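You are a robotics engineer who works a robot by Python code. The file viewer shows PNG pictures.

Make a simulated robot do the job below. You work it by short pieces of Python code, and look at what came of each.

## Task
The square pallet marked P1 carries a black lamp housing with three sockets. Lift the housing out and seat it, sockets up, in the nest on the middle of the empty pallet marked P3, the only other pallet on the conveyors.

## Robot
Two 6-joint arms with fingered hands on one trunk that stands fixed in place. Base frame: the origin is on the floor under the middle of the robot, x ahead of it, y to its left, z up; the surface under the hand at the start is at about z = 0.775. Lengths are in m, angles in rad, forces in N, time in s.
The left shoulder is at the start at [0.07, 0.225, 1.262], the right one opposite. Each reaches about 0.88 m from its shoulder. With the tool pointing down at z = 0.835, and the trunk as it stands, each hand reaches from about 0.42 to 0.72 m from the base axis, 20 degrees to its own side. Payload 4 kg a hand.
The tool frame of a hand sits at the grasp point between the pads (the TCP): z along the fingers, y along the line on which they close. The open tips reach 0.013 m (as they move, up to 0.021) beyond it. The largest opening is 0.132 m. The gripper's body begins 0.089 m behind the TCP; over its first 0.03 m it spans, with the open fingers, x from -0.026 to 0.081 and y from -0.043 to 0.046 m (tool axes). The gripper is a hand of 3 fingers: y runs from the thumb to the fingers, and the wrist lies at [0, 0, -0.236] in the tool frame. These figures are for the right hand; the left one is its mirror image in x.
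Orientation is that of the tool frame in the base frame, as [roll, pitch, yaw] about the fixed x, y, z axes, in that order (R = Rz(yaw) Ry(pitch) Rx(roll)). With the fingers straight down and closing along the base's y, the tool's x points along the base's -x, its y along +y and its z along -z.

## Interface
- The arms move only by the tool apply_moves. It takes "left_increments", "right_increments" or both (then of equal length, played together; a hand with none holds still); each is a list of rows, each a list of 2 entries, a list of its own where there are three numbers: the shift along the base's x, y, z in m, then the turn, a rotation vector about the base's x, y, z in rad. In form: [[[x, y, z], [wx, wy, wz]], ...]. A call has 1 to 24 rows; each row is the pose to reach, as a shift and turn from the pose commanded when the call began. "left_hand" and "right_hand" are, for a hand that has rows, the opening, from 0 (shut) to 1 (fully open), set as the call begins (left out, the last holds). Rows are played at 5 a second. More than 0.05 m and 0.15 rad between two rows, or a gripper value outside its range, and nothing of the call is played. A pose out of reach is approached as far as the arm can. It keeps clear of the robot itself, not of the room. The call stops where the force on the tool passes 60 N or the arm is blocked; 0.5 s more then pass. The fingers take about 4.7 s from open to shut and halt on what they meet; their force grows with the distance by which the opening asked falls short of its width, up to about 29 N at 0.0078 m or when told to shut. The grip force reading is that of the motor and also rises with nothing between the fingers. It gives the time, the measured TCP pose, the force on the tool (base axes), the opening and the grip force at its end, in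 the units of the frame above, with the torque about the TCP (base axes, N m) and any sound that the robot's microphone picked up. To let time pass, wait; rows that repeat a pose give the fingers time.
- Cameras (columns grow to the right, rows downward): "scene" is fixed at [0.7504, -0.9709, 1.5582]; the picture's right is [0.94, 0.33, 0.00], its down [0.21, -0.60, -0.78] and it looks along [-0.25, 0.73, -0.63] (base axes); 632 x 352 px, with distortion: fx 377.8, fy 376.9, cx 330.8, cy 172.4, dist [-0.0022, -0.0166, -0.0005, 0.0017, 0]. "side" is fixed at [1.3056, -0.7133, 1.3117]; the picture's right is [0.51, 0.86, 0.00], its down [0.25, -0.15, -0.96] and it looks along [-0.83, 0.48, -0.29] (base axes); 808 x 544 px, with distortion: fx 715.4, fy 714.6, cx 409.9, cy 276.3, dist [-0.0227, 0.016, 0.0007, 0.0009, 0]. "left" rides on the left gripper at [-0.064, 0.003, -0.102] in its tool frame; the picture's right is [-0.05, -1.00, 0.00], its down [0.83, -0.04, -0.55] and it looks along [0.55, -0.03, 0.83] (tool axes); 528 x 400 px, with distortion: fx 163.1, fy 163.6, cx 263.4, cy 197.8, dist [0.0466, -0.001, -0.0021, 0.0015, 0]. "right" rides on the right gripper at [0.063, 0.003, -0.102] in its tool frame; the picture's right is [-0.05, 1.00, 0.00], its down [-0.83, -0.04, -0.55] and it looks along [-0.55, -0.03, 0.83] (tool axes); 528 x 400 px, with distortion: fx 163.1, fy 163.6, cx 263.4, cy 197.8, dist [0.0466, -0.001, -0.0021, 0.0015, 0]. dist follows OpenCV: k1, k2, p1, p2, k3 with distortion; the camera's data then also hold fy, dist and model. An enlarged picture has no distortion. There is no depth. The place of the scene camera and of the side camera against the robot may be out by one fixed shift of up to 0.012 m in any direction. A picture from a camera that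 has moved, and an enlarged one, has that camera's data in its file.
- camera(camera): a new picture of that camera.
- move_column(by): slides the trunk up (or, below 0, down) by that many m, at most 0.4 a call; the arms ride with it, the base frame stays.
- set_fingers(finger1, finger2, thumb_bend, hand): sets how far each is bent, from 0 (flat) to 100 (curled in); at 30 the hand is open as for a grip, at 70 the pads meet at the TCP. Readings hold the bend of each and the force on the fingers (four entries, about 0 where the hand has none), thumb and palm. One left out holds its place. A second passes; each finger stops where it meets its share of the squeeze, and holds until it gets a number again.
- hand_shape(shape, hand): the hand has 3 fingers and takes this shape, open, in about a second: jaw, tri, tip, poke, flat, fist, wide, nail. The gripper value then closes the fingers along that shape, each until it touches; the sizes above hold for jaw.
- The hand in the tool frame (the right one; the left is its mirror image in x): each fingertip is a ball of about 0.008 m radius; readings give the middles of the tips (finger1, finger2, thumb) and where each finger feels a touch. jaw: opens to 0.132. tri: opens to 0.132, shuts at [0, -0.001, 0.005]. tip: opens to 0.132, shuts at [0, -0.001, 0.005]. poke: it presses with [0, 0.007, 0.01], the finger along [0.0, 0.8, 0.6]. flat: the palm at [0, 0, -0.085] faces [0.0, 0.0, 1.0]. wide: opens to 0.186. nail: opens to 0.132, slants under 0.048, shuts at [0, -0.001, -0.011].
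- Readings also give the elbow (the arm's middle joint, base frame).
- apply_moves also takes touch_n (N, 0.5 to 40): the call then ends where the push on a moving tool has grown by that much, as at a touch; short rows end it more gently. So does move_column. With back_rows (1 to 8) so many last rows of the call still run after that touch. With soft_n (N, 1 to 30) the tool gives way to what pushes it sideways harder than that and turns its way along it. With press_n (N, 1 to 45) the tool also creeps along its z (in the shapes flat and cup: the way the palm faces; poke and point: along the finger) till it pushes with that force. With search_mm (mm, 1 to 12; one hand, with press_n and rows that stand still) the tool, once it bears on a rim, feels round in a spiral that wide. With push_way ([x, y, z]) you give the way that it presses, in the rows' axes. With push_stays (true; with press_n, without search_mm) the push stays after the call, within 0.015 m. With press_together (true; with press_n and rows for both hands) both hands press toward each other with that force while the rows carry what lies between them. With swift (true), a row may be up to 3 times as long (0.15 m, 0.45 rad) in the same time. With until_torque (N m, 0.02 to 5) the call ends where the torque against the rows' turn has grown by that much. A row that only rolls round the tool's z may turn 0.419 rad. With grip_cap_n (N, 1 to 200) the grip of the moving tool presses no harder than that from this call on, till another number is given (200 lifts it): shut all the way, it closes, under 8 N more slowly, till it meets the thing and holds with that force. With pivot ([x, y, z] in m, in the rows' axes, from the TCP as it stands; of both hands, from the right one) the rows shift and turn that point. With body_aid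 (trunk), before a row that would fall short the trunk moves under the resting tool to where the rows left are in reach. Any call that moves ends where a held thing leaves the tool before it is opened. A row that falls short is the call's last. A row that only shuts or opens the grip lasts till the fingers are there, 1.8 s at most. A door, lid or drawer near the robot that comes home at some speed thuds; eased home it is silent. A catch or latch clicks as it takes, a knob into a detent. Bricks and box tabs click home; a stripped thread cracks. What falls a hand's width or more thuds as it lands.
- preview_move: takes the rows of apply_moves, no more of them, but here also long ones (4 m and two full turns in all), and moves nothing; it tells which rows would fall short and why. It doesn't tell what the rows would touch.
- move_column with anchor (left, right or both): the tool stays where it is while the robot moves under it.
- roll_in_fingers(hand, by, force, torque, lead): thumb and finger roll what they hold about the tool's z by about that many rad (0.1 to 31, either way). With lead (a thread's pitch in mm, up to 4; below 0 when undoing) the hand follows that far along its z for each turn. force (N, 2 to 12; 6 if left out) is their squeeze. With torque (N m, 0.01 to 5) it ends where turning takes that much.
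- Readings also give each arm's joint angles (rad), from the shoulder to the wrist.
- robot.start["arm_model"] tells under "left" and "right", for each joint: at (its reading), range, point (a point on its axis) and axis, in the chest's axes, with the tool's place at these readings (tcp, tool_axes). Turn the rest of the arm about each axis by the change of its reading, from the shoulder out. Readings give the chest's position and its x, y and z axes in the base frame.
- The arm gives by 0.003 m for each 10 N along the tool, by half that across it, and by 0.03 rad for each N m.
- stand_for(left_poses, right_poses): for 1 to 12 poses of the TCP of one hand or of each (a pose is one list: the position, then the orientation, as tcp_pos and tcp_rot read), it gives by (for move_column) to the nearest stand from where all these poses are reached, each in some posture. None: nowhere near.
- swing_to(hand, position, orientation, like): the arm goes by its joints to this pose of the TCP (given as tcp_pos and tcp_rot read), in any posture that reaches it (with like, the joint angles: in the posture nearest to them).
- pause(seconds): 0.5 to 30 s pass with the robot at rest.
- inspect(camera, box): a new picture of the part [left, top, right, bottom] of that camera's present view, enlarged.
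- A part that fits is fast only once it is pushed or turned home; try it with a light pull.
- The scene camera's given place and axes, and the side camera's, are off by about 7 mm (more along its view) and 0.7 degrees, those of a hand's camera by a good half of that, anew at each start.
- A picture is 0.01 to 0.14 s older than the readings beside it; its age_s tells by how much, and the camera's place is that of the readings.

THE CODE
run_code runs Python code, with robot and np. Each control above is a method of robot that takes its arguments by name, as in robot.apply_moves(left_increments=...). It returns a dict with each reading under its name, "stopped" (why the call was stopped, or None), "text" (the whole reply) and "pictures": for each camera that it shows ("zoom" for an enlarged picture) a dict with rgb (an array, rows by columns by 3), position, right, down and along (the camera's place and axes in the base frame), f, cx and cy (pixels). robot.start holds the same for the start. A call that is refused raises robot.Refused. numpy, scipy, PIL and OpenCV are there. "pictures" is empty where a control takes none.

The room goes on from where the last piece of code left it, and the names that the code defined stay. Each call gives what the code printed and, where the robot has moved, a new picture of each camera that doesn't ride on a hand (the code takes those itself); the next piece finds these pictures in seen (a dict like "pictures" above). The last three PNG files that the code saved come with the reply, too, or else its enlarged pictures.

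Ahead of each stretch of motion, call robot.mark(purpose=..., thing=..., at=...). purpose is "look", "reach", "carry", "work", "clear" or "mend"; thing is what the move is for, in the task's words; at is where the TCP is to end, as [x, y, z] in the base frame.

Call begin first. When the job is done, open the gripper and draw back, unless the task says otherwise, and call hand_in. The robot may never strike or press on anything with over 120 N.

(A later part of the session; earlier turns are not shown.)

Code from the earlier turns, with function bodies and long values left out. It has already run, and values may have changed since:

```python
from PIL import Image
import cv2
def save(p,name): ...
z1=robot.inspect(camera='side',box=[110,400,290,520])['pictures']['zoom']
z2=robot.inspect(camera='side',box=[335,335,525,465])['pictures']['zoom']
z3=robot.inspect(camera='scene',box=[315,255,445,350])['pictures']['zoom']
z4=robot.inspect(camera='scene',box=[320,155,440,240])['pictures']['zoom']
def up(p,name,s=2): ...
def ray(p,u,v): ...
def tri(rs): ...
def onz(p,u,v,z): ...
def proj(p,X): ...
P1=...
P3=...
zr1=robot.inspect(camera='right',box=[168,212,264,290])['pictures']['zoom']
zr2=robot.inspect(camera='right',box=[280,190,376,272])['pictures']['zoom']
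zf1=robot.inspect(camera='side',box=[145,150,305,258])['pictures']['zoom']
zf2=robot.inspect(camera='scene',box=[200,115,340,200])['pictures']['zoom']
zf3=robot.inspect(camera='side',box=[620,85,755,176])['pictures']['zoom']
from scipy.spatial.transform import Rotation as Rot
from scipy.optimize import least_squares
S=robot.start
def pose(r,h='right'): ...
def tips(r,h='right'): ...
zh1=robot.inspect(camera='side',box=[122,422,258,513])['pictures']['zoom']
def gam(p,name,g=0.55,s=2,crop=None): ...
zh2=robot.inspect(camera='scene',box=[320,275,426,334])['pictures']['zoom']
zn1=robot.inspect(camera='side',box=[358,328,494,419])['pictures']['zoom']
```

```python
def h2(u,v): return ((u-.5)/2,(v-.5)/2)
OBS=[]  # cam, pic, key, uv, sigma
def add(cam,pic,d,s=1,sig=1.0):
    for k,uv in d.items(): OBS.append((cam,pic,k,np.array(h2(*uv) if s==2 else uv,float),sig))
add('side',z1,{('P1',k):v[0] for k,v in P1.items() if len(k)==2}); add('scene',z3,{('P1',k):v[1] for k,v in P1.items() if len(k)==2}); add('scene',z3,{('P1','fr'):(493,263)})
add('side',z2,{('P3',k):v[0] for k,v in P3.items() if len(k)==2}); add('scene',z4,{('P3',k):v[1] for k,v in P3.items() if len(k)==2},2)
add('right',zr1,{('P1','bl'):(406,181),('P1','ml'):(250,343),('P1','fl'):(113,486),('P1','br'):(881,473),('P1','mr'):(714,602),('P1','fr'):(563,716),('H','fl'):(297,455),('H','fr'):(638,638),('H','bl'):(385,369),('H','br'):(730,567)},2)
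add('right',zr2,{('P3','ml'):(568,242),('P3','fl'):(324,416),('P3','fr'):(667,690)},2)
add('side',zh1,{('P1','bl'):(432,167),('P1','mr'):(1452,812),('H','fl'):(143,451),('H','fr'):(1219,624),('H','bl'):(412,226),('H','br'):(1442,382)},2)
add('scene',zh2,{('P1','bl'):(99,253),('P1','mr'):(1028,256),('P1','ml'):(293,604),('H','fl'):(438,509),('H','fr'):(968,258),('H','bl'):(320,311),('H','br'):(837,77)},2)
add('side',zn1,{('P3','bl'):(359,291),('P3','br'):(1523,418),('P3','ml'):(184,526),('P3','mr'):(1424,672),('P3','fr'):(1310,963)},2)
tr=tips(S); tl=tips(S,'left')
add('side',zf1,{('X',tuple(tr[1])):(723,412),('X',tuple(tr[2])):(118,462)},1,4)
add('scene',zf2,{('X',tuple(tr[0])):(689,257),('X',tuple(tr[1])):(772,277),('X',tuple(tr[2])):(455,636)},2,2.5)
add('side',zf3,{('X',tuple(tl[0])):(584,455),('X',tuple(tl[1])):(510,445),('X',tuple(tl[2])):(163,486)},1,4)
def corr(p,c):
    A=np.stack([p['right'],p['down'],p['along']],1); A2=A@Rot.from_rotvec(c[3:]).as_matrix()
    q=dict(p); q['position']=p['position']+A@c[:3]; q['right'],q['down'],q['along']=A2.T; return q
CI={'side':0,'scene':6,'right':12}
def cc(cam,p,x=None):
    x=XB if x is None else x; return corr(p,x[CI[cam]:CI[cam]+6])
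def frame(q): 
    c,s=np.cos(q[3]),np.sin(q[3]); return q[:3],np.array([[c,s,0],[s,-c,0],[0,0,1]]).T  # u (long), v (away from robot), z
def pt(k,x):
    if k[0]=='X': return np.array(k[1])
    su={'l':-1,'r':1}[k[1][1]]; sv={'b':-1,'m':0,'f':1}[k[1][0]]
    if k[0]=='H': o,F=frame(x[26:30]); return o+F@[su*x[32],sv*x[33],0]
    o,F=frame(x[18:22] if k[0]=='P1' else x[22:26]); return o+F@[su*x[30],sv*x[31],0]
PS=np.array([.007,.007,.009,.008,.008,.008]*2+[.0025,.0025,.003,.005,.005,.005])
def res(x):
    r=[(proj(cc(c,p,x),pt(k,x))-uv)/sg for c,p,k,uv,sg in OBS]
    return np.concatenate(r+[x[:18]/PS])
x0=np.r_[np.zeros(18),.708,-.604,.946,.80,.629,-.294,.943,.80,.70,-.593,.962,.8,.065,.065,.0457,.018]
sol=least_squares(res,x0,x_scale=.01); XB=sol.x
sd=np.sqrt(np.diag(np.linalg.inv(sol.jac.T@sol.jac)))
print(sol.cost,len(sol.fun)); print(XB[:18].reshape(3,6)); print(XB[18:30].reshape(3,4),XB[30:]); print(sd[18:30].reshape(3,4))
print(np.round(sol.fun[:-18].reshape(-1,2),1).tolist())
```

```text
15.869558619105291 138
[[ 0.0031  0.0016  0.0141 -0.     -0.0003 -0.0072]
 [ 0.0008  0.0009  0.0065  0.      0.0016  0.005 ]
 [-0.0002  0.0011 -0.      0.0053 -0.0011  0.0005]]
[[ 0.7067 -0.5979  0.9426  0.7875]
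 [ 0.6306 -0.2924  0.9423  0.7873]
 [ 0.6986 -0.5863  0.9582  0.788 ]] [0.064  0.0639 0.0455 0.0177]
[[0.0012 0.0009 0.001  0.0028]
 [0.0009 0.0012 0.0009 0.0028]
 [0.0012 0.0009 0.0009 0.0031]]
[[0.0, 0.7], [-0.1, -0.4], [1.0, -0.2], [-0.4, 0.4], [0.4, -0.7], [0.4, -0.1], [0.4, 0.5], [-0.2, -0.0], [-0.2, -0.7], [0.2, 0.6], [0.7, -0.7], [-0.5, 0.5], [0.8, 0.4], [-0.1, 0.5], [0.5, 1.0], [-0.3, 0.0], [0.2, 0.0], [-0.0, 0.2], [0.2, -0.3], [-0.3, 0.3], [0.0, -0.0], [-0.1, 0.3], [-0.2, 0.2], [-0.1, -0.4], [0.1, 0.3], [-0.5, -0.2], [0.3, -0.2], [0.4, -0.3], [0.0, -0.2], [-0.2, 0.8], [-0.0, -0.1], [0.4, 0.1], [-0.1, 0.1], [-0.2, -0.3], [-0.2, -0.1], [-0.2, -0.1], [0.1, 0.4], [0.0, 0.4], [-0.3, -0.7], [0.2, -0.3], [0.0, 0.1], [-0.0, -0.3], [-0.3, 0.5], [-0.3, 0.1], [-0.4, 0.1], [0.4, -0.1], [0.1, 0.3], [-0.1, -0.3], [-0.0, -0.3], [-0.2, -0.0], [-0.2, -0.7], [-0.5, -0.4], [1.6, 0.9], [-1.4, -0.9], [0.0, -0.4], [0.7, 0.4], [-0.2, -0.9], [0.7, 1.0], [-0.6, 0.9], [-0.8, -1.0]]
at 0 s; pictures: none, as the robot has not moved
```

```python
def loc(X,q): o,F=frame(q); return (F.T@(X-o))*1000
q1=XB[18:22];q3=XB[22:26];qh=XB[26:30]
sn=cc('side',zn1); c4=cc('scene',z4); sh=cc('side',zh1); ch=cc('scene',zh2); rh=cc('right',zr1)
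def T(*a): return tri([ray(p,*h2(*uv)) for p,uv in a])
print('P3 plate',loc(T((sn,(251,609)),(c4,(477,398)))[0],q3),loc(T((sn,(1298,735)),(c4,(789,287)))[0],q3))
print('P1 plate',loc(T((sh,(1212,930)),(ch,(1055,379)))[0],q1),loc(T((rh,(416,262)),(ch,(223,298)))[0],q1),loc(T((rh,(806,492)),(ch,(809,38)))[0],q1))
zp=q3[2]+0.0012
for n,uv in dict(Lbl=(303,533),Lbr=(321,535),Lback=(407,411),Rbl=(1311,650),Rbr=(1331,652),Fbl=(495,600),Fbr=(1081,669),Bbl=(618,408),Bbr=(1177,470)).items(): print(n,loc(onz(sn,*h2(*uv),zp),q3))
def height(p,uvb,uvt,zb):
    B=onz(p,*h2(*uvb),zb); return tri([(B,np.array([0,0,1.])),ray(p,*h2(*uvt))])[0][2]-zb
print('rib h',height(sn,(303,533),(303,493),zp),height(sn,(1311,650),(1311,609),zp),height(sn,(495,600),(494,567),zp))
print('housing in P1',loc(qh[:3],q1))
for n,uv in dict(FL=(420,540),FR=(994,270),BL=(289,309),BR=(842,60)).items(): print(n,loc(onz(ch,*h2(*uv),qh[2]-.001),q1))
for n,uv in dict(FR=(1253,815),FL=(96,622),ribF=(271,699),ribF2=(982,816),ribR=(1305,783),ribR2=(1328,787)).items(): print(n,loc(onz(sh,*h2(*uv),q1[2]+.0012),q1))
s1=cc('side',z1)
for a,b in (((600,14),(851,123)),((760,36),(1009,235)),((513,103),(737,151)),((731,135),(943,287))):
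    X,e=tri([ray(s1,*a),ray(rh,*h2(*b))]); print('block',X,e,loc(X,qh))
U=frame(qh)[1][:,0];V=frame(qh)[1][:,1];Z=np.array([0,0,1.])
def Rt(t,yaw=0):
    z=-Z*np.cos(t)+V*np.sin(t); y=U; return Rot.from_rotvec(Z*yaw).as_matrix()@np.stack([np.cross(y,z),y,z],1)
p0,R0=pose(S)
for t in (0,10,15,20,24,28,32):
    R=Rt(np.radians(t)); g=np.array([qh[0],qh[1],0.955])-R[:,2]*0.011
    print(t,robot.stand_for(right_poses=[list(g)+list(Rot.from_matrix(R).as_euler('xyz'))])['text'])
    print('   ',robot.preview_move(right_increments=[[list(g-p0),list(Rot.from_matrix(R@R0.T).as_rotvec())]])['text'])
```

```text
P3 plate [-50.6677  20.063    1.3984] [55.0447 19.6724  1.0416]
P1 plate [55.0634 19.5913  1.0371] [-50.806  -47.7426   1.5323] [ 54.9518 -47.8301   0.9156]
Lbl [-50.982    1.1434   1.2   ]
Lbr [-49.0789   1.1207   1.2   ]
Lback [-49.2153 -31.1401   1.2   ]
Rbl [52.9263  1.0366  1.2   ]
Rbr [54.9149  0.9619  1.2   ]
Fbl [-27.9016  11.3505   1.2   ]
Fbr [31.8595 11.3378  1.2   ]
Bbl [-28.0085 -37.8298   1.2   ]
Bbr [ 31.8703 -37.9567   1.2   ]
rib h 0.004428485802783544 0.004421638635493608 0.0036001231048666815
housing in P1 [  2.5713 -13.9108  15.5415]
FL [-47.1239   6.3018  14.5415]
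FR [51.0844  6.6558 14.5415]
BL [-46.7123 -34.5183  14.5415]
BR [ 51.0745 -34.5884  14.5415]
FR [51.0041  5.9716  1.2   ]
FL [-47.3134   6.0044   1.2   ]
ribF [-28.112   11.6721   1.2   ]
ribF2 [31.7187 11.3415  1.2   ]
ribR [52.7231  1.2167  1.2   ]
ribR2 [54.6263  1.2388  1.2   ]
block [ 0.5988 -0.504   0.9483] [0.0001, 0.0001] [ -12.0335 -128.8018   -9.8288]
block [ 0.6289 -0.4743  0.9483] [0.0002, 0.0002] [  30.2427 -128.4416   -9.8655]
block [ 0.6137 -0.5302  0.9382] [0.0002, 0.0002] [-20.1213 -99.7757 -19.9671]
block [ 0.6531 -0.4903  0.9379] [0.0003, 0.0003] [ 35.9085 -99.9769 -20.3058]
0 by: None
    right hand would fall short: row 1 (row 1: joint 4 at its end (1 is at the shoulder); short by 0.126 m and 0.314 rad; no clear posture reaches the last pose from here; with body_aid the robot looks for a place from which the rows are in reach)
right fingertips at the last pose, as now bent (base frame): [[0.74, -0.526, 0.961], [0.757, -0.543, 0.961], [0.644, -0.64, 0.963]]
10 by: None
    right hand would fall short: row 1 (row 1: joint 4 at its end (1 is at the shoulder); short by 0.089 m and 0.227 rad; no clear posture reaches the last pose from here; it does with the tool turned by [0.0, -0.524, 0.07] rad about the base axes; with body_aid the robot looks for a place from which the rows are in reach)
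right fingertips at the last pose, as now bent (base frame): [[0.74, -0.525, 0.959], [0.757, -0.542, 0.963], [0.643, -0.639, 0.962]]
15 by: None
    right hand would fall short: row 1 (row 1: joint 4 at its end (1 is at the shoulder); short by 0.062 m and 0.175 rad; no clear posture reaches the last pose from here; it does with the tool turned by [0.0, -0.506, 0.105] rad about the base axes; with body_aid the robot looks for a place from which the rows are in reach)
right fingertips at the last pose, as now bent (base frame): [[0.74, -0.525, 0.958], [0.756, -0.541, 0.964], [0.642, -0.638, 0.962]]
20 by: None
    right hand would fall short: row 1 (row 1: joint 4 at its end (1 is at the shoulder); short by 0.029 m and 0.07 rad; the last pose is in reach with the trunk moved by -0.05 m; with body_aid the robot looks for a place from which the rows are in reach)
right fingertips at the last pose, as now bent (base frame): [[0.74, -0.525, 0.957], [0.755, -0.541, 0.965], [0.642, -0.638, 0.962]]
24 by: None
    every row is in reach
right fingertips at the last pose, as now bent (base frame): [[0.739, -0.525, 0.956], [0.755, -0.54, 0.966], [0.642, -0.638, 0.962]]
28 by: None
    every row is in reach
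right fingertips at the last pose, as now bent (base frame): [[0.739, -0.525, 0.955], [0.754, -0.54, 0.966], [0.641, -0.637, 0.962]]
32 by: -0.1
    every row is in reach
right fingertips at the last pose, as now bent (base frame): [[0.739, -0.525, 0.954], [0.754, -0.539, 0.967], [0.641, -0.637, 0.961]]
at 0 s; pictures: scene, side
```

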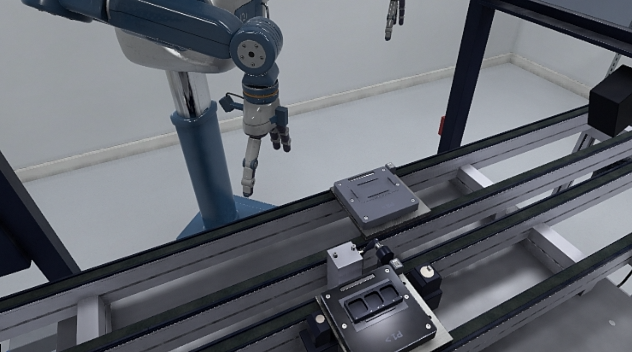

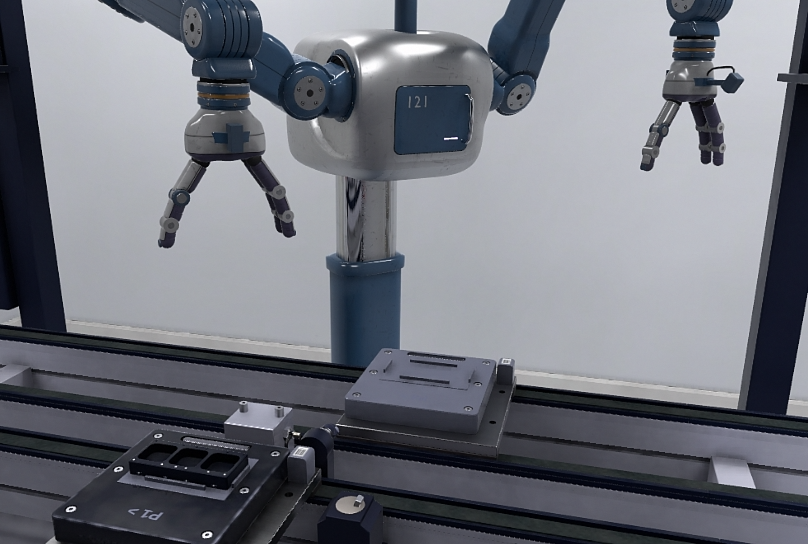

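```python
from scipy.spatial.transform import Slerp
def W(q,l): o,F=frame(q); return o+F@(np.array(l)/1000.)
def rows_to(pc,Rc,pts,Rs): return [[list(map(float,p-pc)),list(map(float,Rot.from_matrix(R@Rc.T).as_rotvec()))] for p,R in zip(pts,Rs)]
def ease(n): s=np.arange(1,n+1)/n; return s*s*(3-2*s)
def bez(P,s):
    P=[np.array(p) for p in P]
    while len(P)>1: P=[a*(1-s)+b*s for a,b in zip(P[:-1],P[1:])]
    return P[0]
def sl(Ra,Rb,s): return Rot.from_rotvec(Rot.from_matrix(Rb@Ra.T).as_rotvec()*s).as_matrix()@Ra
Rg=Rt(np.radians(30))@Rot.from_rotvec([0,0,np.arctan2(.012,.114)]).as_matrix()
mid=np.array([0.006,-0.0005,0.0105])
G=W(q1,[2.0,-14.1,13.3])-Rg@mid
pre=G+[0,0,0.028]
ss=ease(13)
pts=[bez([p0,p0+(pre-p0)*[.5,.5,0.1],pre+[0,0,0.05],pre],s) for s in ss]
rows=rows_to(p0,R0,pts,[sl(R0,Rg,s) for s in ss])
print(G,pre,np.linalg.norm(np.diff(np.array([p0]+pts),axis=0),axis=1))
G3=W(q3,[2.0,-14.2,13.3])-Rg@mid
ext=[G,G+[0,0,.05],(G+G3)/2+[0,0,.06],G3+[0,0,.04],G3,G3+[0,0,.1]]
print(robot.preview_move(right_increments=rows+rows_to(p0,R0,ext,[Rg]*6))['text'])
```

```text
[ 0.698  -0.5866  0.968 ] [ 0.698  -0.5866  0.996 ] [0.0071 0.0199 0.0301 0.0375 0.0415 0.0419 0.0388 0.0328 0.0254 0.018
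 0.0119 0.0071 0.0025]
right hand would fall short: row 17, 18, 19 (row 17: joint 6 at its end (1 is at the shoulder); short by 0.149 m and 0.0 rad; another posture of the arm reaches the last pose; with body_aid the robot looks for a place from which the rows are in reach)
right fingertips at the last pose, as now bent (base frame): [[0.672, -0.228, 1.062], [0.685, -0.244, 1.074], [0.564, -0.331, 1.061]]
at 0 s; pictures: scene, side
```

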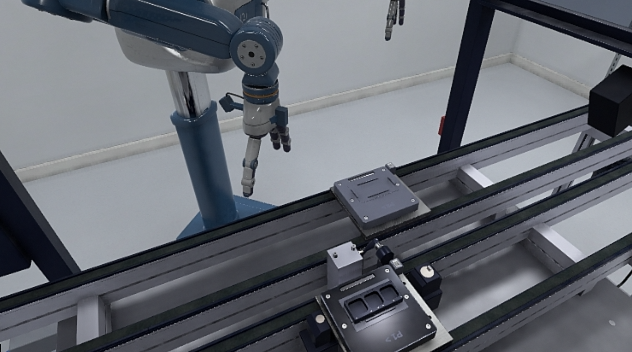

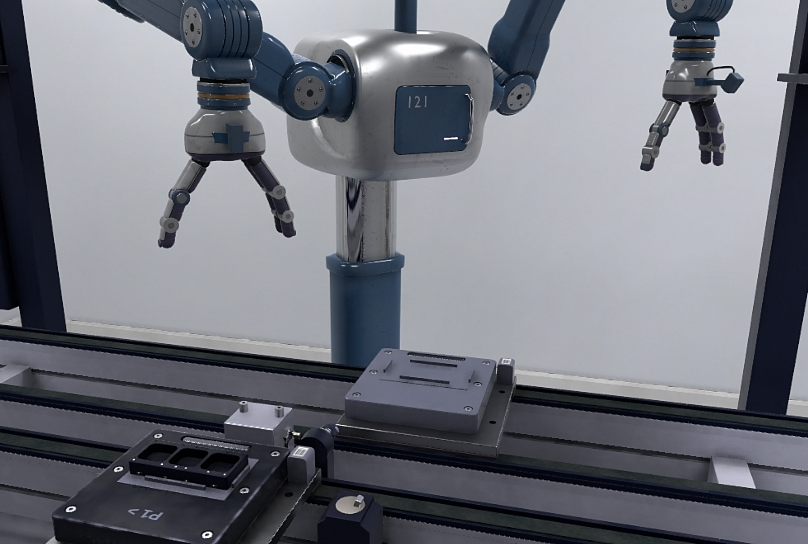

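```python
AM=S['arm_model']['right']; at=np.array(AM['at']); rng=np.array(AM['range']); AP=np.array(AM['point']); AX=np.array(AM['axis'])
CP=np.array(S['chest position']); CA=np.array(S['chest axes']).T
def fk(q,dz=0,CA_=None):
    R=np.eye(3); t=np.zeros(3); ps=[]
    for i in range(7):
        ps.append(R@AP[i]+t)
        if i==2: continue
        Ri=Rot.from_rotvec(AX[i]/np.linalg.norm(AX[i])*(q[i]-at[i])).as_matrix()
        t=t+R@(AP[i]-Ri@AP[i]); R=R@Ri
    C=CA if CA_ is None else CA_
    f=lambda p: C@p+CP+[0,0,dz]
    return f(R@AM['tcp']+t), C@R@np.array(AM['tool_axes']).T, [f(p) for p in ps]
q0=np.array(S['right_joint angles'])
a,b,c=fk(q0); print(a,p0,Rot.from_matrix(b@R0.T).as_rotvec(),c[3])
J=[0,1,3,4,5,6]
def ik(p,R,qs,dz=0):
    def f(x):
        q=np.zeros(7); q[J]=x; a,b,_=fk(q,dz); return np.r_[a-p,0.3*Rot.from_matrix(b@R.T).as_rotvec()]
    s=least_squares(f,np.array(qs)[J]); q=np.zeros(7); q[J]=s.x; return q,np.linalg.norm(s.fun)
def allik(p,R,dz=0,n=30):
    out=[]; rs=np.random.RandomState(0)
    for i in range(n):
        q,e=ik(p,R,rs.uniform(rng[:,0],rng[:,1]),dz); q=(q+np.pi)%(2*np.pi)-np.pi
        if q[0]<-2.2: q[0]+=2*np.pi
        if e<1e-4 and q[3]>0 and not any(np.abs(q-o).max()<.02 for o in out): out.append(q)
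    return sorted(out,key=lambda q:(round(q[0],2),q[4]))
for dz in (0.04,0,-.06,-.12,-.2):
  for n,g in (('P1',G),('P3',G3)):
    for q in allik(g,Rg,dz,20): print(dz,n,q,'margin',round(np.minimum(q-rng[:,0],rng[:,1]-q)[J].min(),2),fk(q,dz)[2][3])
```

```text
[ 0.4235 -0.4627  1.1103] [ 0.4448 -0.4628  1.1025] [-0.0009 -0.0169 -0.0001] [ 0.124  -0.5033  1.4183]
0.04 P1 [-2.1721  2.6509  0.      0.6615 -3.0799 -1.2023 -1.0389] margin -1.02 [ 0.3218 -0.3766  1.1657]
0.04 P1 [-2.1723  2.6508  0.      0.6618  0.0619  1.2025  2.1026] margin -1.02 [ 0.3218 -0.3766  1.1656]
0.04 P1 [ 1.7061  0.4904  0.      0.6614 -0.3919 -0.5533 -0.9007] margin 0.63 [ 0.3561 -0.3767  1.3105]
0.04 P1 [1.7062 0.4904 0.     0.6615 2.7498 0.5533 2.2406] margin 0.11 [ 0.3561 -0.3767  1.3105]
0.04 P3 [ 2.1011 -0.0798  0.      1.6126 -1.2302 -0.3703  0.5368] margin 0.32 [ 0.3627 -0.199   1.4386]
0.04 P3 [ 2.1012 -0.0797  0.      1.6125  1.9119  0.3703 -2.6054] margin 0.32 [ 0.3627 -0.1991  1.4386]
0.04 P3 [ 3.6422 -3.0623  0.      1.6127 -0.444   1.7134  2.3291] margin -2.66 [ 0.2508 -0.199   1.0342]
0.04 P3 [ 3.6423 -3.0623  0.      1.6125  2.6975 -1.7133 -0.8124] margin -2.66 [ 0.2508 -0.199   1.0342]
0 P1 [-2.1509  2.6364  0.      0.747  -3.0746 -1.3074 -1.0504] margin -1.0 [ 0.3227 -0.3807  1.1323]
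0 P1 [-2.1511  2.6363  0.      0.7473  0.0672  1.3076  2.0911] margin -1.0 [ 0.3227 -0.3808  1.1322]
0 P1 [ 1.8262  0.5049  0.      0.747  -0.469  -0.5824 -0.8722] margin 0.71 [ 0.3509 -0.3808  1.3041]
0 P1 [1.8263 0.505  0.     0.7471 2.6727 0.5823 2.2692] margin 0.19 [ 0.3509 -0.3808  1.3041]
0 P3 [ 2.2033 -0.0831  0.      1.6553 -1.0824 -0.3863  0.3809] margin 0.32 [ 0.3472 -0.198   1.4277]
0 P3 [ 2.2034 -0.0831  0.      1.6553  2.0596  0.3864 -2.7613] margin 0.24 [ 0.3472 -0.198   1.4277]
0 P3 [ 3.702  -3.059   0.      1.6554 -0.4554  1.8076  2.288 ] margin -2.66 [ 0.2664 -0.198   1.0055]
0 P3 [ 3.7021 -3.0589  0.      1.6553  2.6861 -1.8075 -0.8535] margin -2.66 [ 0.2665 -0.198   1.0056]
-0.06 P1 [-2.0782  2.6241  0.      0.8087 -3.0861 -1.4344 -1.0769] margin -0.93 [ 0.3298 -0.3842  1.0919]
-0.06 P1 [-2.0784  2.624   0.      0.809   0.0557  1.4345  2.0647] margin -0.93 [ 0.3298 -0.3842  1.0919]
-0.06 P1 [ 1.9713  0.5171  0.      0.8087 -0.5349 -0.659  -0.8639] margin 0.77 [ 0.34   -0.3842  1.2835]
-0.06 P1 [1.9714 0.5172 0.     0.8088 2.6068 0.659  2.2775] margin 0.26 [ 0.34   -0.3842  1.2835]
-0.06 P3 [ 2.3466 -0.0861  0.      1.69   -0.86   -0.4375  0.1403] margin 0.32 [ 0.3206 -0.197   1.4055]
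-0.06 P3 [ 2.3466 -0.086   0.      1.69    2.2819  0.4375 -3.0017] margin 0.0 [ 0.3206 -0.1971  1.4055]
-0.06 P3 [ 3.8108 -3.0561  0.      1.6902 -0.4769  1.9395  2.2289] margin -2.65 [ 0.2931 -0.197   0.9684]
-0.06 P3 [ 3.8109 -3.056   0.      1.69    2.6646 -1.9393 -0.9126] margin -2.65 [ 0.2931 -0.197   0.9685]
-0.12 P1 [-1.9676  2.6243  0.      0.8079 -3.1209 -1.5312 -1.1128] margin -0.82 [ 0.3404 -0.3841  1.0612]
-0.12 P1 [-1.9678  2.6242  0.      0.8082  0.0209  1.5313  2.0287] margin -0.82 [ 0.3404 -0.3841  1.0612]
-0.12 P1 [ 2.081   0.517   0.      0.8079 -0.5535 -0.7616 -0.8887] margin 0.77 [ 0.3295 -0.3842  1.2526]
-0.12 P1 [2.0811 0.517  0.     0.808  2.5882 0.7616 2.2528] margin 0.27 [ 0.3295 -0.3842  1.2526]
-0.12 P3 [ 2.4745 -0.086   0.      1.6897 -0.6753 -0.5222 -0.0691] margin 0.32 [ 0.2926 -0.197   1.3758]
-0.12 P3 [ 2.4745 -0.086   0.      1.6897  2.4665  0.5223  3.0722] margin -0.07 [ 0.2926 -0.1971  1.3758]
-0.12 P3 [ 3.9389 -3.0561  0.      1.6899 -0.5011  2.0571  2.1737] margin -2.65 [ 0.3211 -0.197   0.9389]
-0.12 P3 [ 3.939  -3.0561  0.      1.6897  2.6404 -2.057  -0.9678] margin -2.65 [ 0.3211 -0.197   0.9389]
-0.2 P1 [-1.7641  2.6435  0.      0.7066 -0.0642  1.6066  1.9731] margin -0.61 [ 0.3541 -0.3787  1.0369]
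-0.2 P1 [-1.7639  2.6436  0.      0.7062  3.0772 -1.6064 -1.1684] margin -0.61 [ 0.3541 -0.3787  1.037 ]
-0.2 P1 [ 2.1659  0.4976  0.      0.7062 -0.5227 -0.9345 -0.9602] margin 0.67 [ 0.3217 -0.3787  1.1959]
-0.2 P1 [2.1661 0.4977 0.     0.7064 2.6189 0.9345 2.1813] margin 0.24 [ 0.3217 -0.3787  1.1959]
-0.2 P3 [-2.1502 -3.0606  0.      1.635  -0.5313  2.1857  2.1103] margin -2.66 [ 0.3556 -0.1985  0.911 ]
-0.2 P3 [-2.1502 -3.0606  0.      1.6348  2.6102 -2.1856 -1.0312] margin -2.66 [ 0.3556 -0.1985  0.911 ]
-0.2 P3 [ 2.6141 -0.0815  0.      1.6349 -0.5084 -0.6777 -0.2773] margin 0.32 [ 0.258  -0.1985  1.3246]
-0.2 P3 [ 2.6141 -0.0814  0.      1.6349  2.6334  0.6777  2.8641] margin 0.14 [ 0.258  -0.1985  1.3246]
at 0 s; pictures: none, as the robot has not moved
```

```python
def trap(n,k=3):
    v=np.minimum(np.minimum(np.arange(1,n+1),np.arange(n,0,-1))/(k+.5),1.); return np.cumsum(v)/v.sum()
Rg=Rt(np.radians(30))@Rot.from_rotvec([0,0,np.pi-np.arctan2(.012,.114)]).as_matrix()
mid=np.array([-0.006,-0.0005,0.0105])
print(Rg@np.array([-.012,.114,0]),U)
G=W(q1,[2.0,-14.1,13.3])-Rg@mid; G3=W(q3,[2.0,-14.2,13.3])-Rg@mid
pre=G+[0,0,0.028]
ss=trap(21)
pts=[bez([p0,p0+(pre-p0)*[.45,.45,0.1],pre+[0,0,0.05],pre],s) for s in ss]; Rs=[sl(R0,Rg,s) for s in ss]
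rows=rows_to(p0,R0,pts,Rs)
print(np.linalg.norm(rows[-1][1])*np.diff(ss).max())
q=q0
ext=[G,G+[0,0,.05]]+[G+(G3-G)*s+[0,0,.05] for s in (.2,.4,.6,.8,1)]+[G3,G3+[0,0,.1]]
for p,R in zip(pts+ext,Rs+[Rg]*9):
    q,e=ik(p,R,q); print(p,q,round(e,4))
print(robot.preview_move(right_increments=rows)['text'])
print(robot.preview_move(right_increments=rows[::2]+rows_to(p0,R0,ext,[Rg]*9))['text'])
```

```text
[-0.0808 -0.0813  0.    ] [0.7053 0.709  0.    ]
0.1340019962103816
[ 0.4501 -0.4654  1.102 ] [2.8189 0.8745 0.     1.7146 2.207  1.215  1.6507] 0.0
[ 0.4609 -0.4706  1.1008] [2.7633 0.8218 0.     1.6678 2.2466 1.1917 1.5456] 0.0
[ 0.4771 -0.4786  1.0986] [2.6862 0.7551 0.     1.5973 2.296  1.1661 1.3946] 0.0
[ 0.4963 -0.4879  1.0956] [2.6035 0.6914 0.     1.5147 2.3411 1.1449 1.2268] 0.0
[ 0.5155 -0.4973  1.092 ] [2.5265 0.6395 0.     1.4322 2.3758 1.1285 1.0664] 0.0
[ 0.5345 -0.5066  1.0879] [2.454  0.5971 0.     1.3503 2.4024 1.1139 0.9117] 0.0
[ 0.5533 -0.5157  1.0834] [2.3851 0.5623 0.     1.2695 2.4233 1.0991 0.7613] 0.0
[ 0.5716 -0.5246  1.0784] [2.3195 0.5341 0.     1.1904 2.4401 1.0828 0.6141] 0.0
[ 0.5892 -0.5333  1.0729] [2.257  0.5114 0.     1.1137 2.4545 1.064  0.4691] 0.0
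[ 0.6061 -0.5415  1.0671] [2.1976 0.4938 0.     1.0402 2.4678 1.0423 0.3256] 0.0
[ 0.6221 -0.5493  1.0609] [2.1416 0.4805 0.     0.9709 2.4812 1.0171 0.1828] 0.0
[ 0.637  -0.5566  1.0544] [2.0892 0.4711 0.     0.907  2.4953 0.9881 0.0404] 0.0
[ 0.6506 -0.5632  1.0475] [ 2.0411  0.4655  0.      0.8501  2.5108  0.9551 -0.102 ] 0.0
[ 0.6629 -0.5692  1.0404] [ 1.9982  0.4633  0.      0.8019  2.5278  0.9177 -0.2446] 0.0
[ 0.6736 -0.5744  1.0331] [ 1.9615  0.4644  0.      0.7646  2.5462  0.8758 -0.3875] 0.0
[ 0.6825 -0.5788  1.0255] [ 1.9322  0.4686  0.      0.7404  2.5653  0.8289 -0.5307] 0.0
[ 0.6896 -0.5823  1.0178] [ 1.9111  0.4759  0.      0.731   2.5847  0.7769 -0.6746] 0.0
[ 0.6947 -0.5847  1.0099] [ 1.8989  0.4864  0.      0.7374  2.6038  0.7202 -0.8195] 0.0
[ 0.6973 -0.586   1.003 ] [ 1.8955  0.4979  0.      0.7554  2.6198  0.6684 -0.9453] 0.0
[ 0.6981 -0.5864  0.9984] [ 1.8967  0.5068  0.      0.7734  2.6302  0.6326 -1.0304] 0.0
[ 0.6982 -0.5864  0.996 ] [ 1.8983  0.5117  0.      0.7841  2.6355  0.6144 -1.0733] 0.0
[ 0.6982 -0.5864  0.968 ] [ 1.826   0.5045  0.      0.7468  2.6729  0.5826 -1.0819] 0.0
[ 0.6982 -0.5864  1.018 ] [ 1.9494  0.5156  0.      0.8028  2.6144  0.6444 -1.0725] 0.0
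[ 0.683  -0.5253  1.018 ] [ 2.1064  0.4633  0.      1.126   2.3427  0.5535 -0.7437] 0.0
[ 0.6677 -0.4642  1.0179] [ 2.1958  0.3776  0.      1.3428  2.1674  0.5166 -0.4603] 0.0
[ 0.6525 -0.4031  1.0178] [ 2.2521  0.2564  0.      1.5007  2.0902  0.4914 -0.2383] 0.0
[ 0.6373 -0.342   1.0178] [ 2.2911  0.1002  0.      1.6135  2.1134  0.4616 -0.0888] 0.0
[ 0.622  -0.2808  1.0177] [ 2.3234 -0.0862  0.      1.686   2.2479  0.4268 -0.0319] 0.0
[ 0.622  -0.2808  0.9677] [ 2.2031 -0.0836  0.      1.6546  2.0612  0.3866  0.1695] 0.0
[ 0.622  -0.2808  1.0677] [ 2.4335 -0.0869  0.      1.6931  2.4118  0.4908 -0.215 ] 0.0
every row is in reach
right fingertips at the last pose, as now bent (base frame): [[0.659, -0.652, 1.002], [0.643, -0.639, 0.99], [0.745, -0.53, 0.989]]
every row is in reach
right fingertips at the last pose, as now bent (base frame): [[0.583, -0.346, 1.074], [0.566, -0.333, 1.062], [0.669, -0.225, 1.061]]
at 0 s; pictures: scene, side
```

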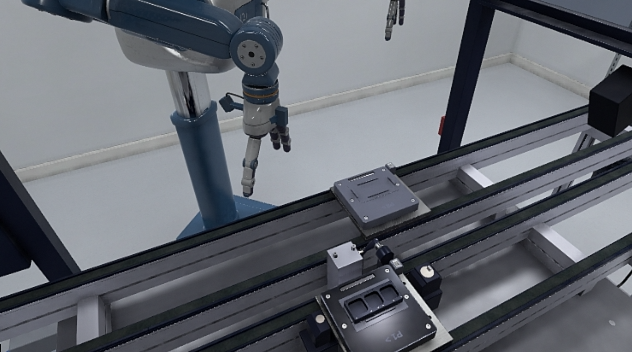

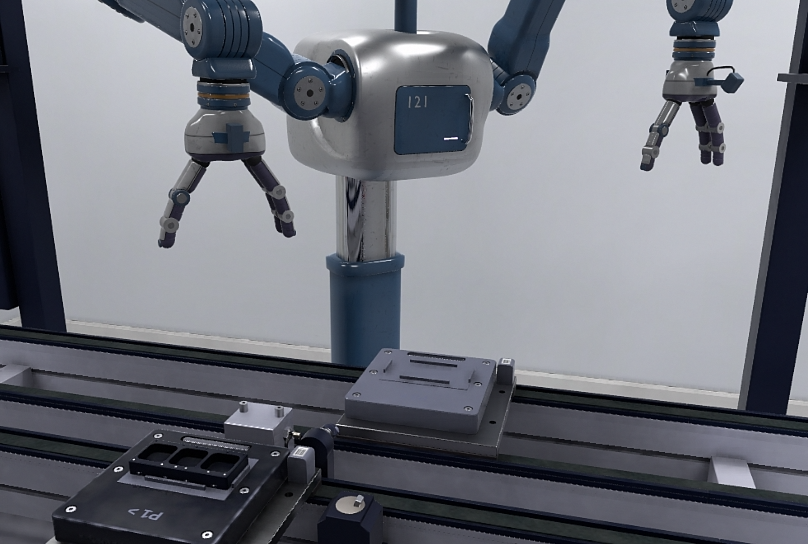

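```python
def show(r):
    print('stopped',r['stopped'],'t',r['time'])
    print('\n'.join(l for l in r['text'].split('\n') if not l.startswith('left')))
robot.mark(purpose='reach',thing='black lamp housing',at=[float(x) for x in G])
r=robot.apply_moves(right_increments=rows,right_hand=0.86); show(r)
pc,Rc=pre.copy(),Rg.copy()
p,R=pose(r); print(p-pc,Rot.from_matrix(R@Rc.T).as_rotvec())
for t in tips(r): print(loc(t,q1))
rA=r
hA=robot.camera(camera='right')['pictures']['right']; gam(hA,'a.png',.7)
sA=robot.inspect(camera='side',box=[100,385,290,513])['pictures']['zoom']; gam(sA,'b.png',.6)
cA=robot.inspect(camera='scene',box=[305,255,445,333])['pictures']['zoom']; gam(cA,'c.png',.6)
```

```text
stopped None t 5.2
time: 5.2
right_tcp_pos: [0.6965, -0.586, 0.9969]
right_tcp_rot: [3.086, -0.506, -0.657]
right_force: [0.3, 0.5, 0.1]
right_ft_torque: [-0.01, -0.02, 0.0]
right_width: 0.112
right_grasp_force: 0.1
right_shape: jaw
right_bend: [36.0, 36.0, 37.0]
right_finger forces: [0.1, 0.0, 0.1, 0.0, 0.0, 0.0]
right_fingertips: [[0.0114, 0.0636, 0.0046], [-0.0123, 0.0643, 0.0056], [0.0001, -0.0657, 0.0045]]
right_joint angles: [2.037, 0.564, 0.0, 0.977, 2.485, 0.555, -0.984]
right_elbow: [0.3272, -0.3994, 1.3594]
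right joints allow a turn about the tool's z of: [4.014, -1.92]
trunk travel left (down, up): [-0.795, 0.045]
chest position: [0.0239, 0.0002, 1.2614]
chest axes: [[0.9998, 0.0001, -0.0191], [-0.0001, 1.0, 0.0], [0.0191, 0.0, 0.9998]]
[-0.0017  0.0004  0.0009] [0.0121 0.0089 0.0072]
[-60.6769   2.8056  58.8706]
[-63.9787 -17.2029  46.5443]
[ 66.5874 -19.8601  47.1968]
at 5 s; pictures: scene, side, a.png, b.png, c.png
```

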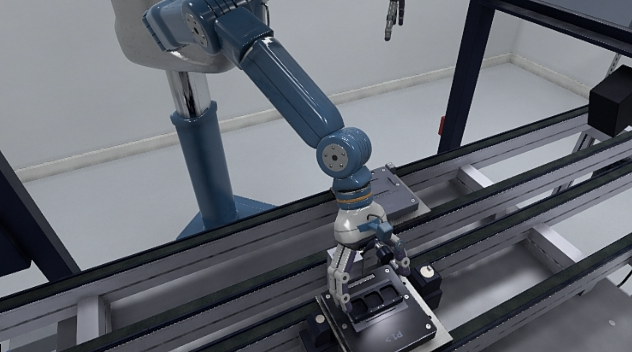

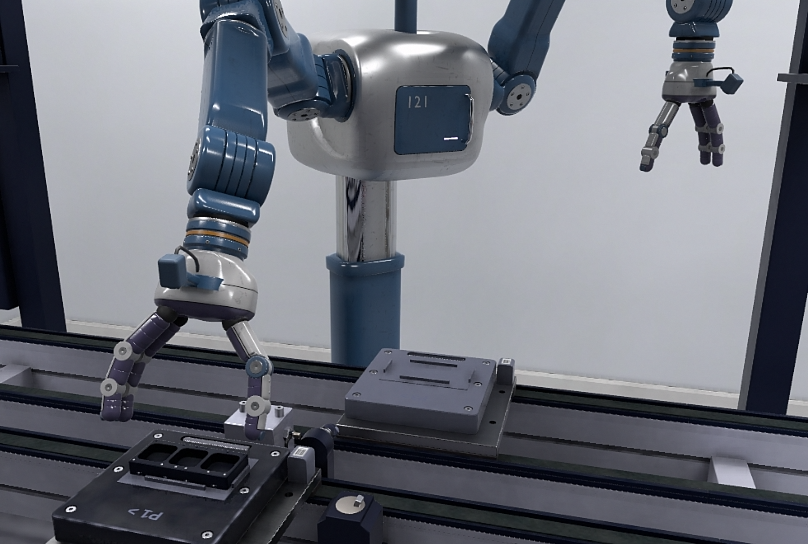

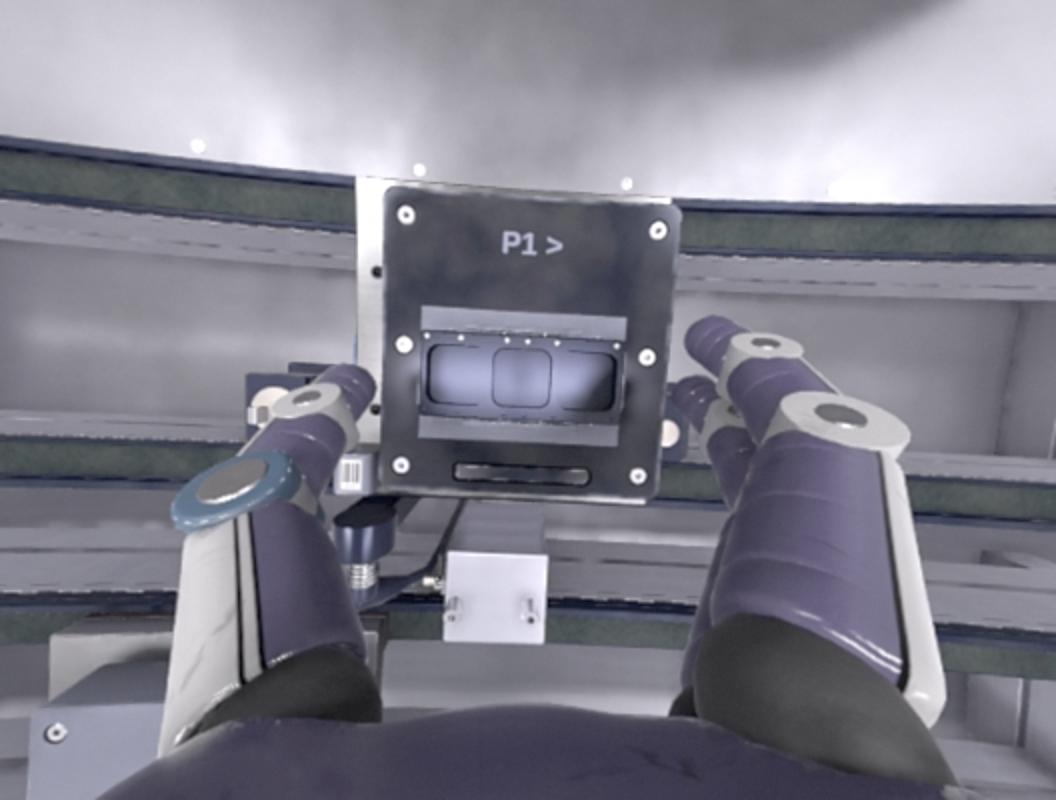

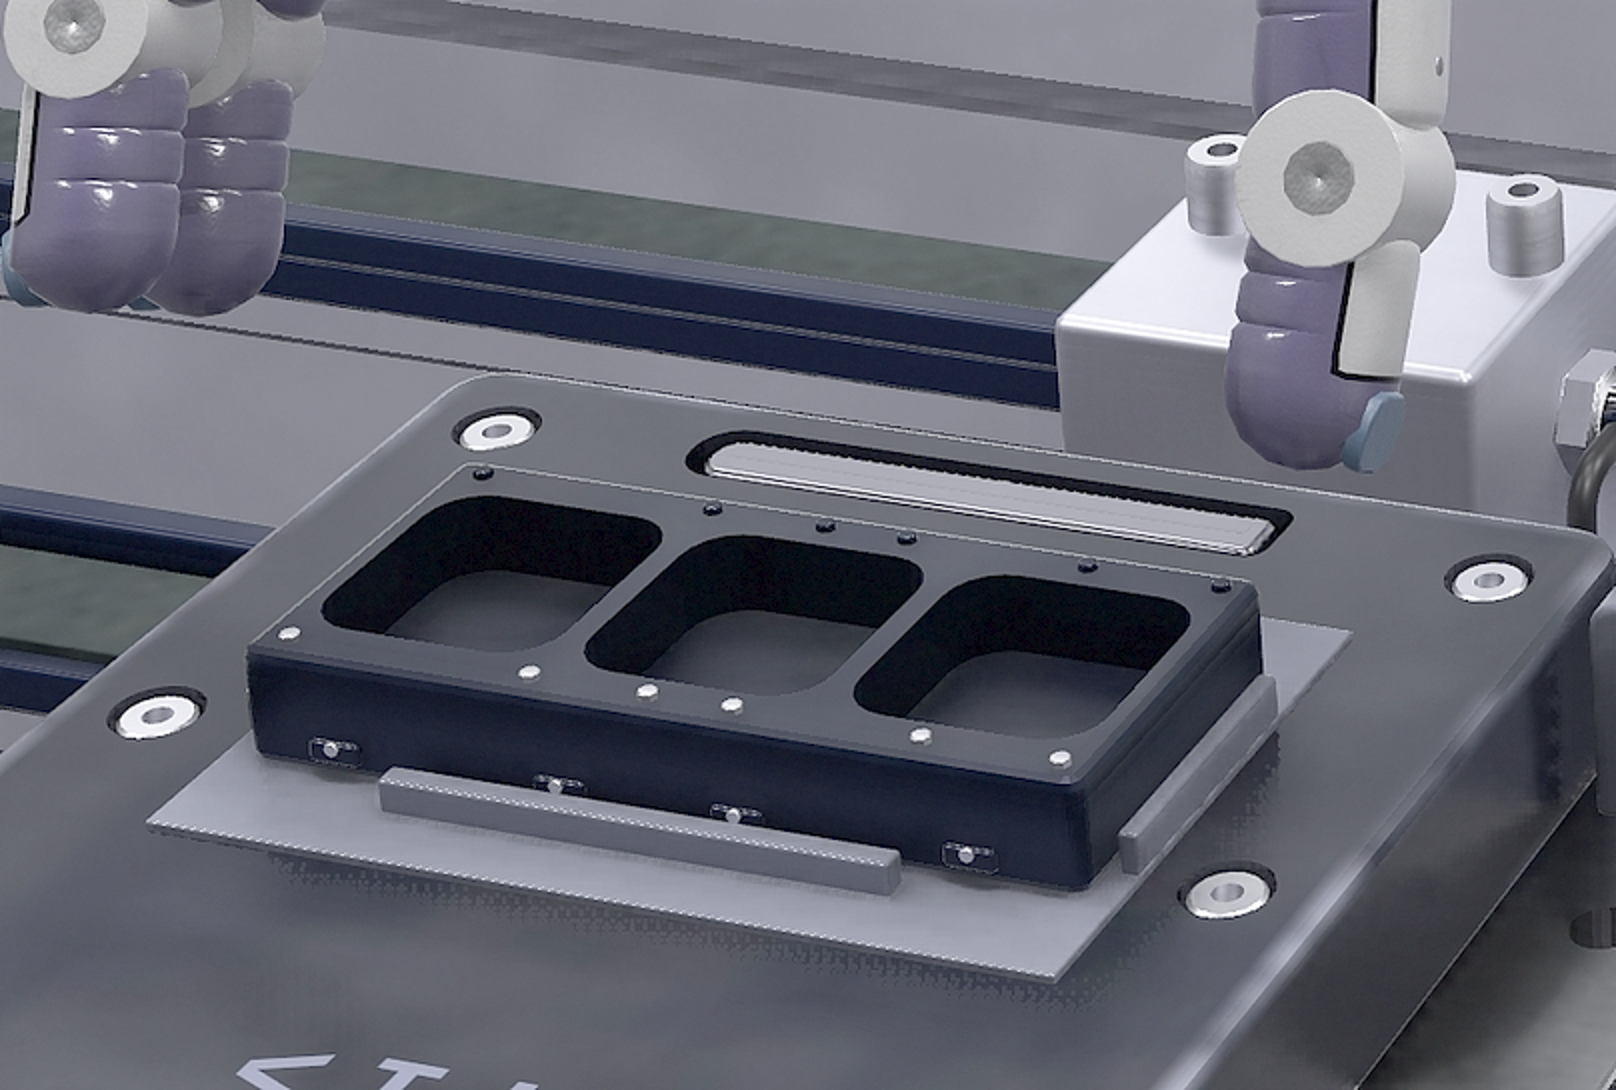

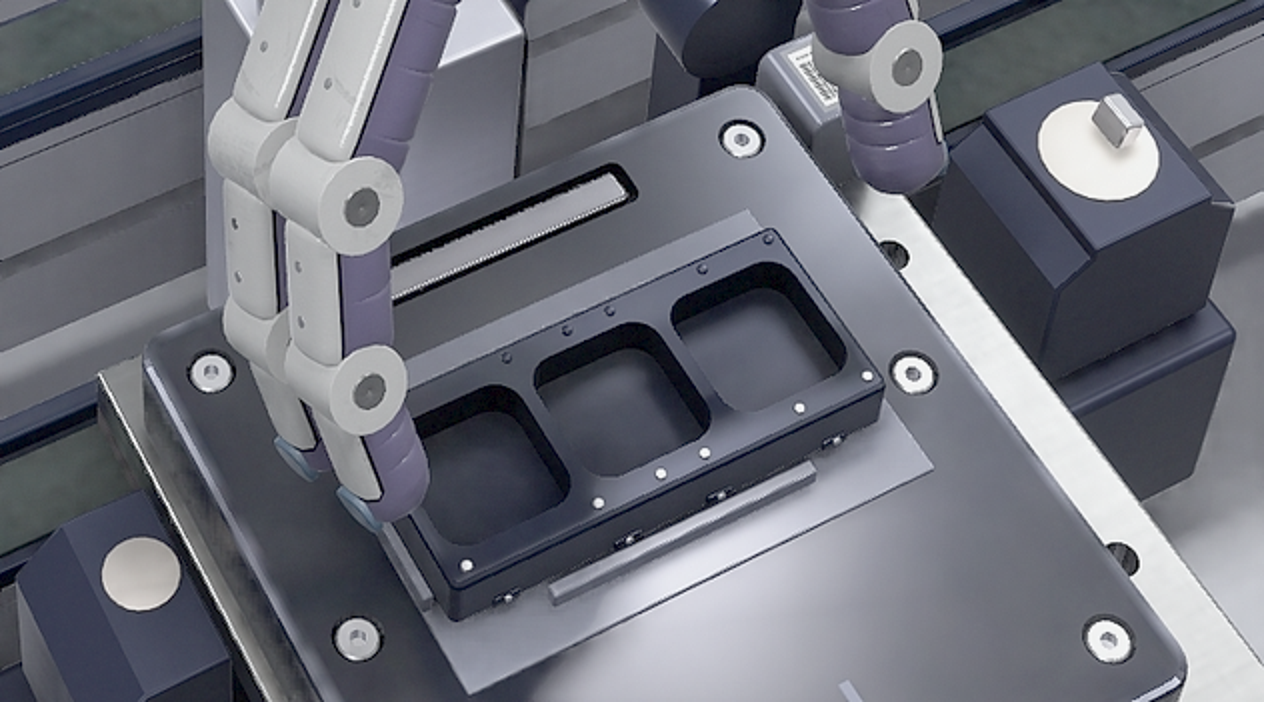

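```python
zA=robot.inspect(camera='right',box=[140,85,385,270])['pictures']['zoom']
def over(p,cam,name,balls=(),marks=(),g=.6,s=2,lines=()):
    a=(255*(np.asarray(p['rgb'])/255.)**g).astype(np.uint8); a=cv2.resize(a,None,fx=s,fy=s,interpolation=cv2.INTER_CUBIC)
    c=cc(cam,p); P=lambda X: tuple(int(round(v*16)) for v in (proj(c,X)*s+(s-1)/2))
    for X,rad in balls: cv2.circle(a,P(X),int(16*s*rad*c['f']/((X-c['position'])@c['along'])),(0,255,0),1,cv2.LINE_AA,4)
    for X in marks: cv2.circle(a,P(X),24,(255,0,0),-1,cv2.LINE_AA,4)
    for A,B in lines: cv2.line(a,P(A),P(B),(255,255,0),1,cv2.LINE_AA,4)
    Image.fromarray(a).save(name)
KS=['bl','br','ml','mr','fl','fr']; KH=['bl','br','fl','fr']
mk=[pt(('P1',k),XB) for k in KS]+[pt(('H',k),XB) for k in KH]
bl=list(zip(tips(rA),(.008,.008,.009)))
over(zA,'right','a.png',bl,mk); over(sA,'side','b.png',bl,mk); over(cA,'scene','c.png',bl,mk)
print([ (proj(cc('right',zA),m)*2+.5).round(0).tolist() for m in mk])
```

```text
[[782.0, 655.0], [263.0, 632.0], [802.0, 397.0], [269.0, 368.0], [823.0, 125.0], [277.0, 90.0], [725.0, 530.0], [315.0, 510.0], [736.0, 371.0], [319.0, 348.0]]
at 5 s; pictures: a.png, b.png, c.png
```

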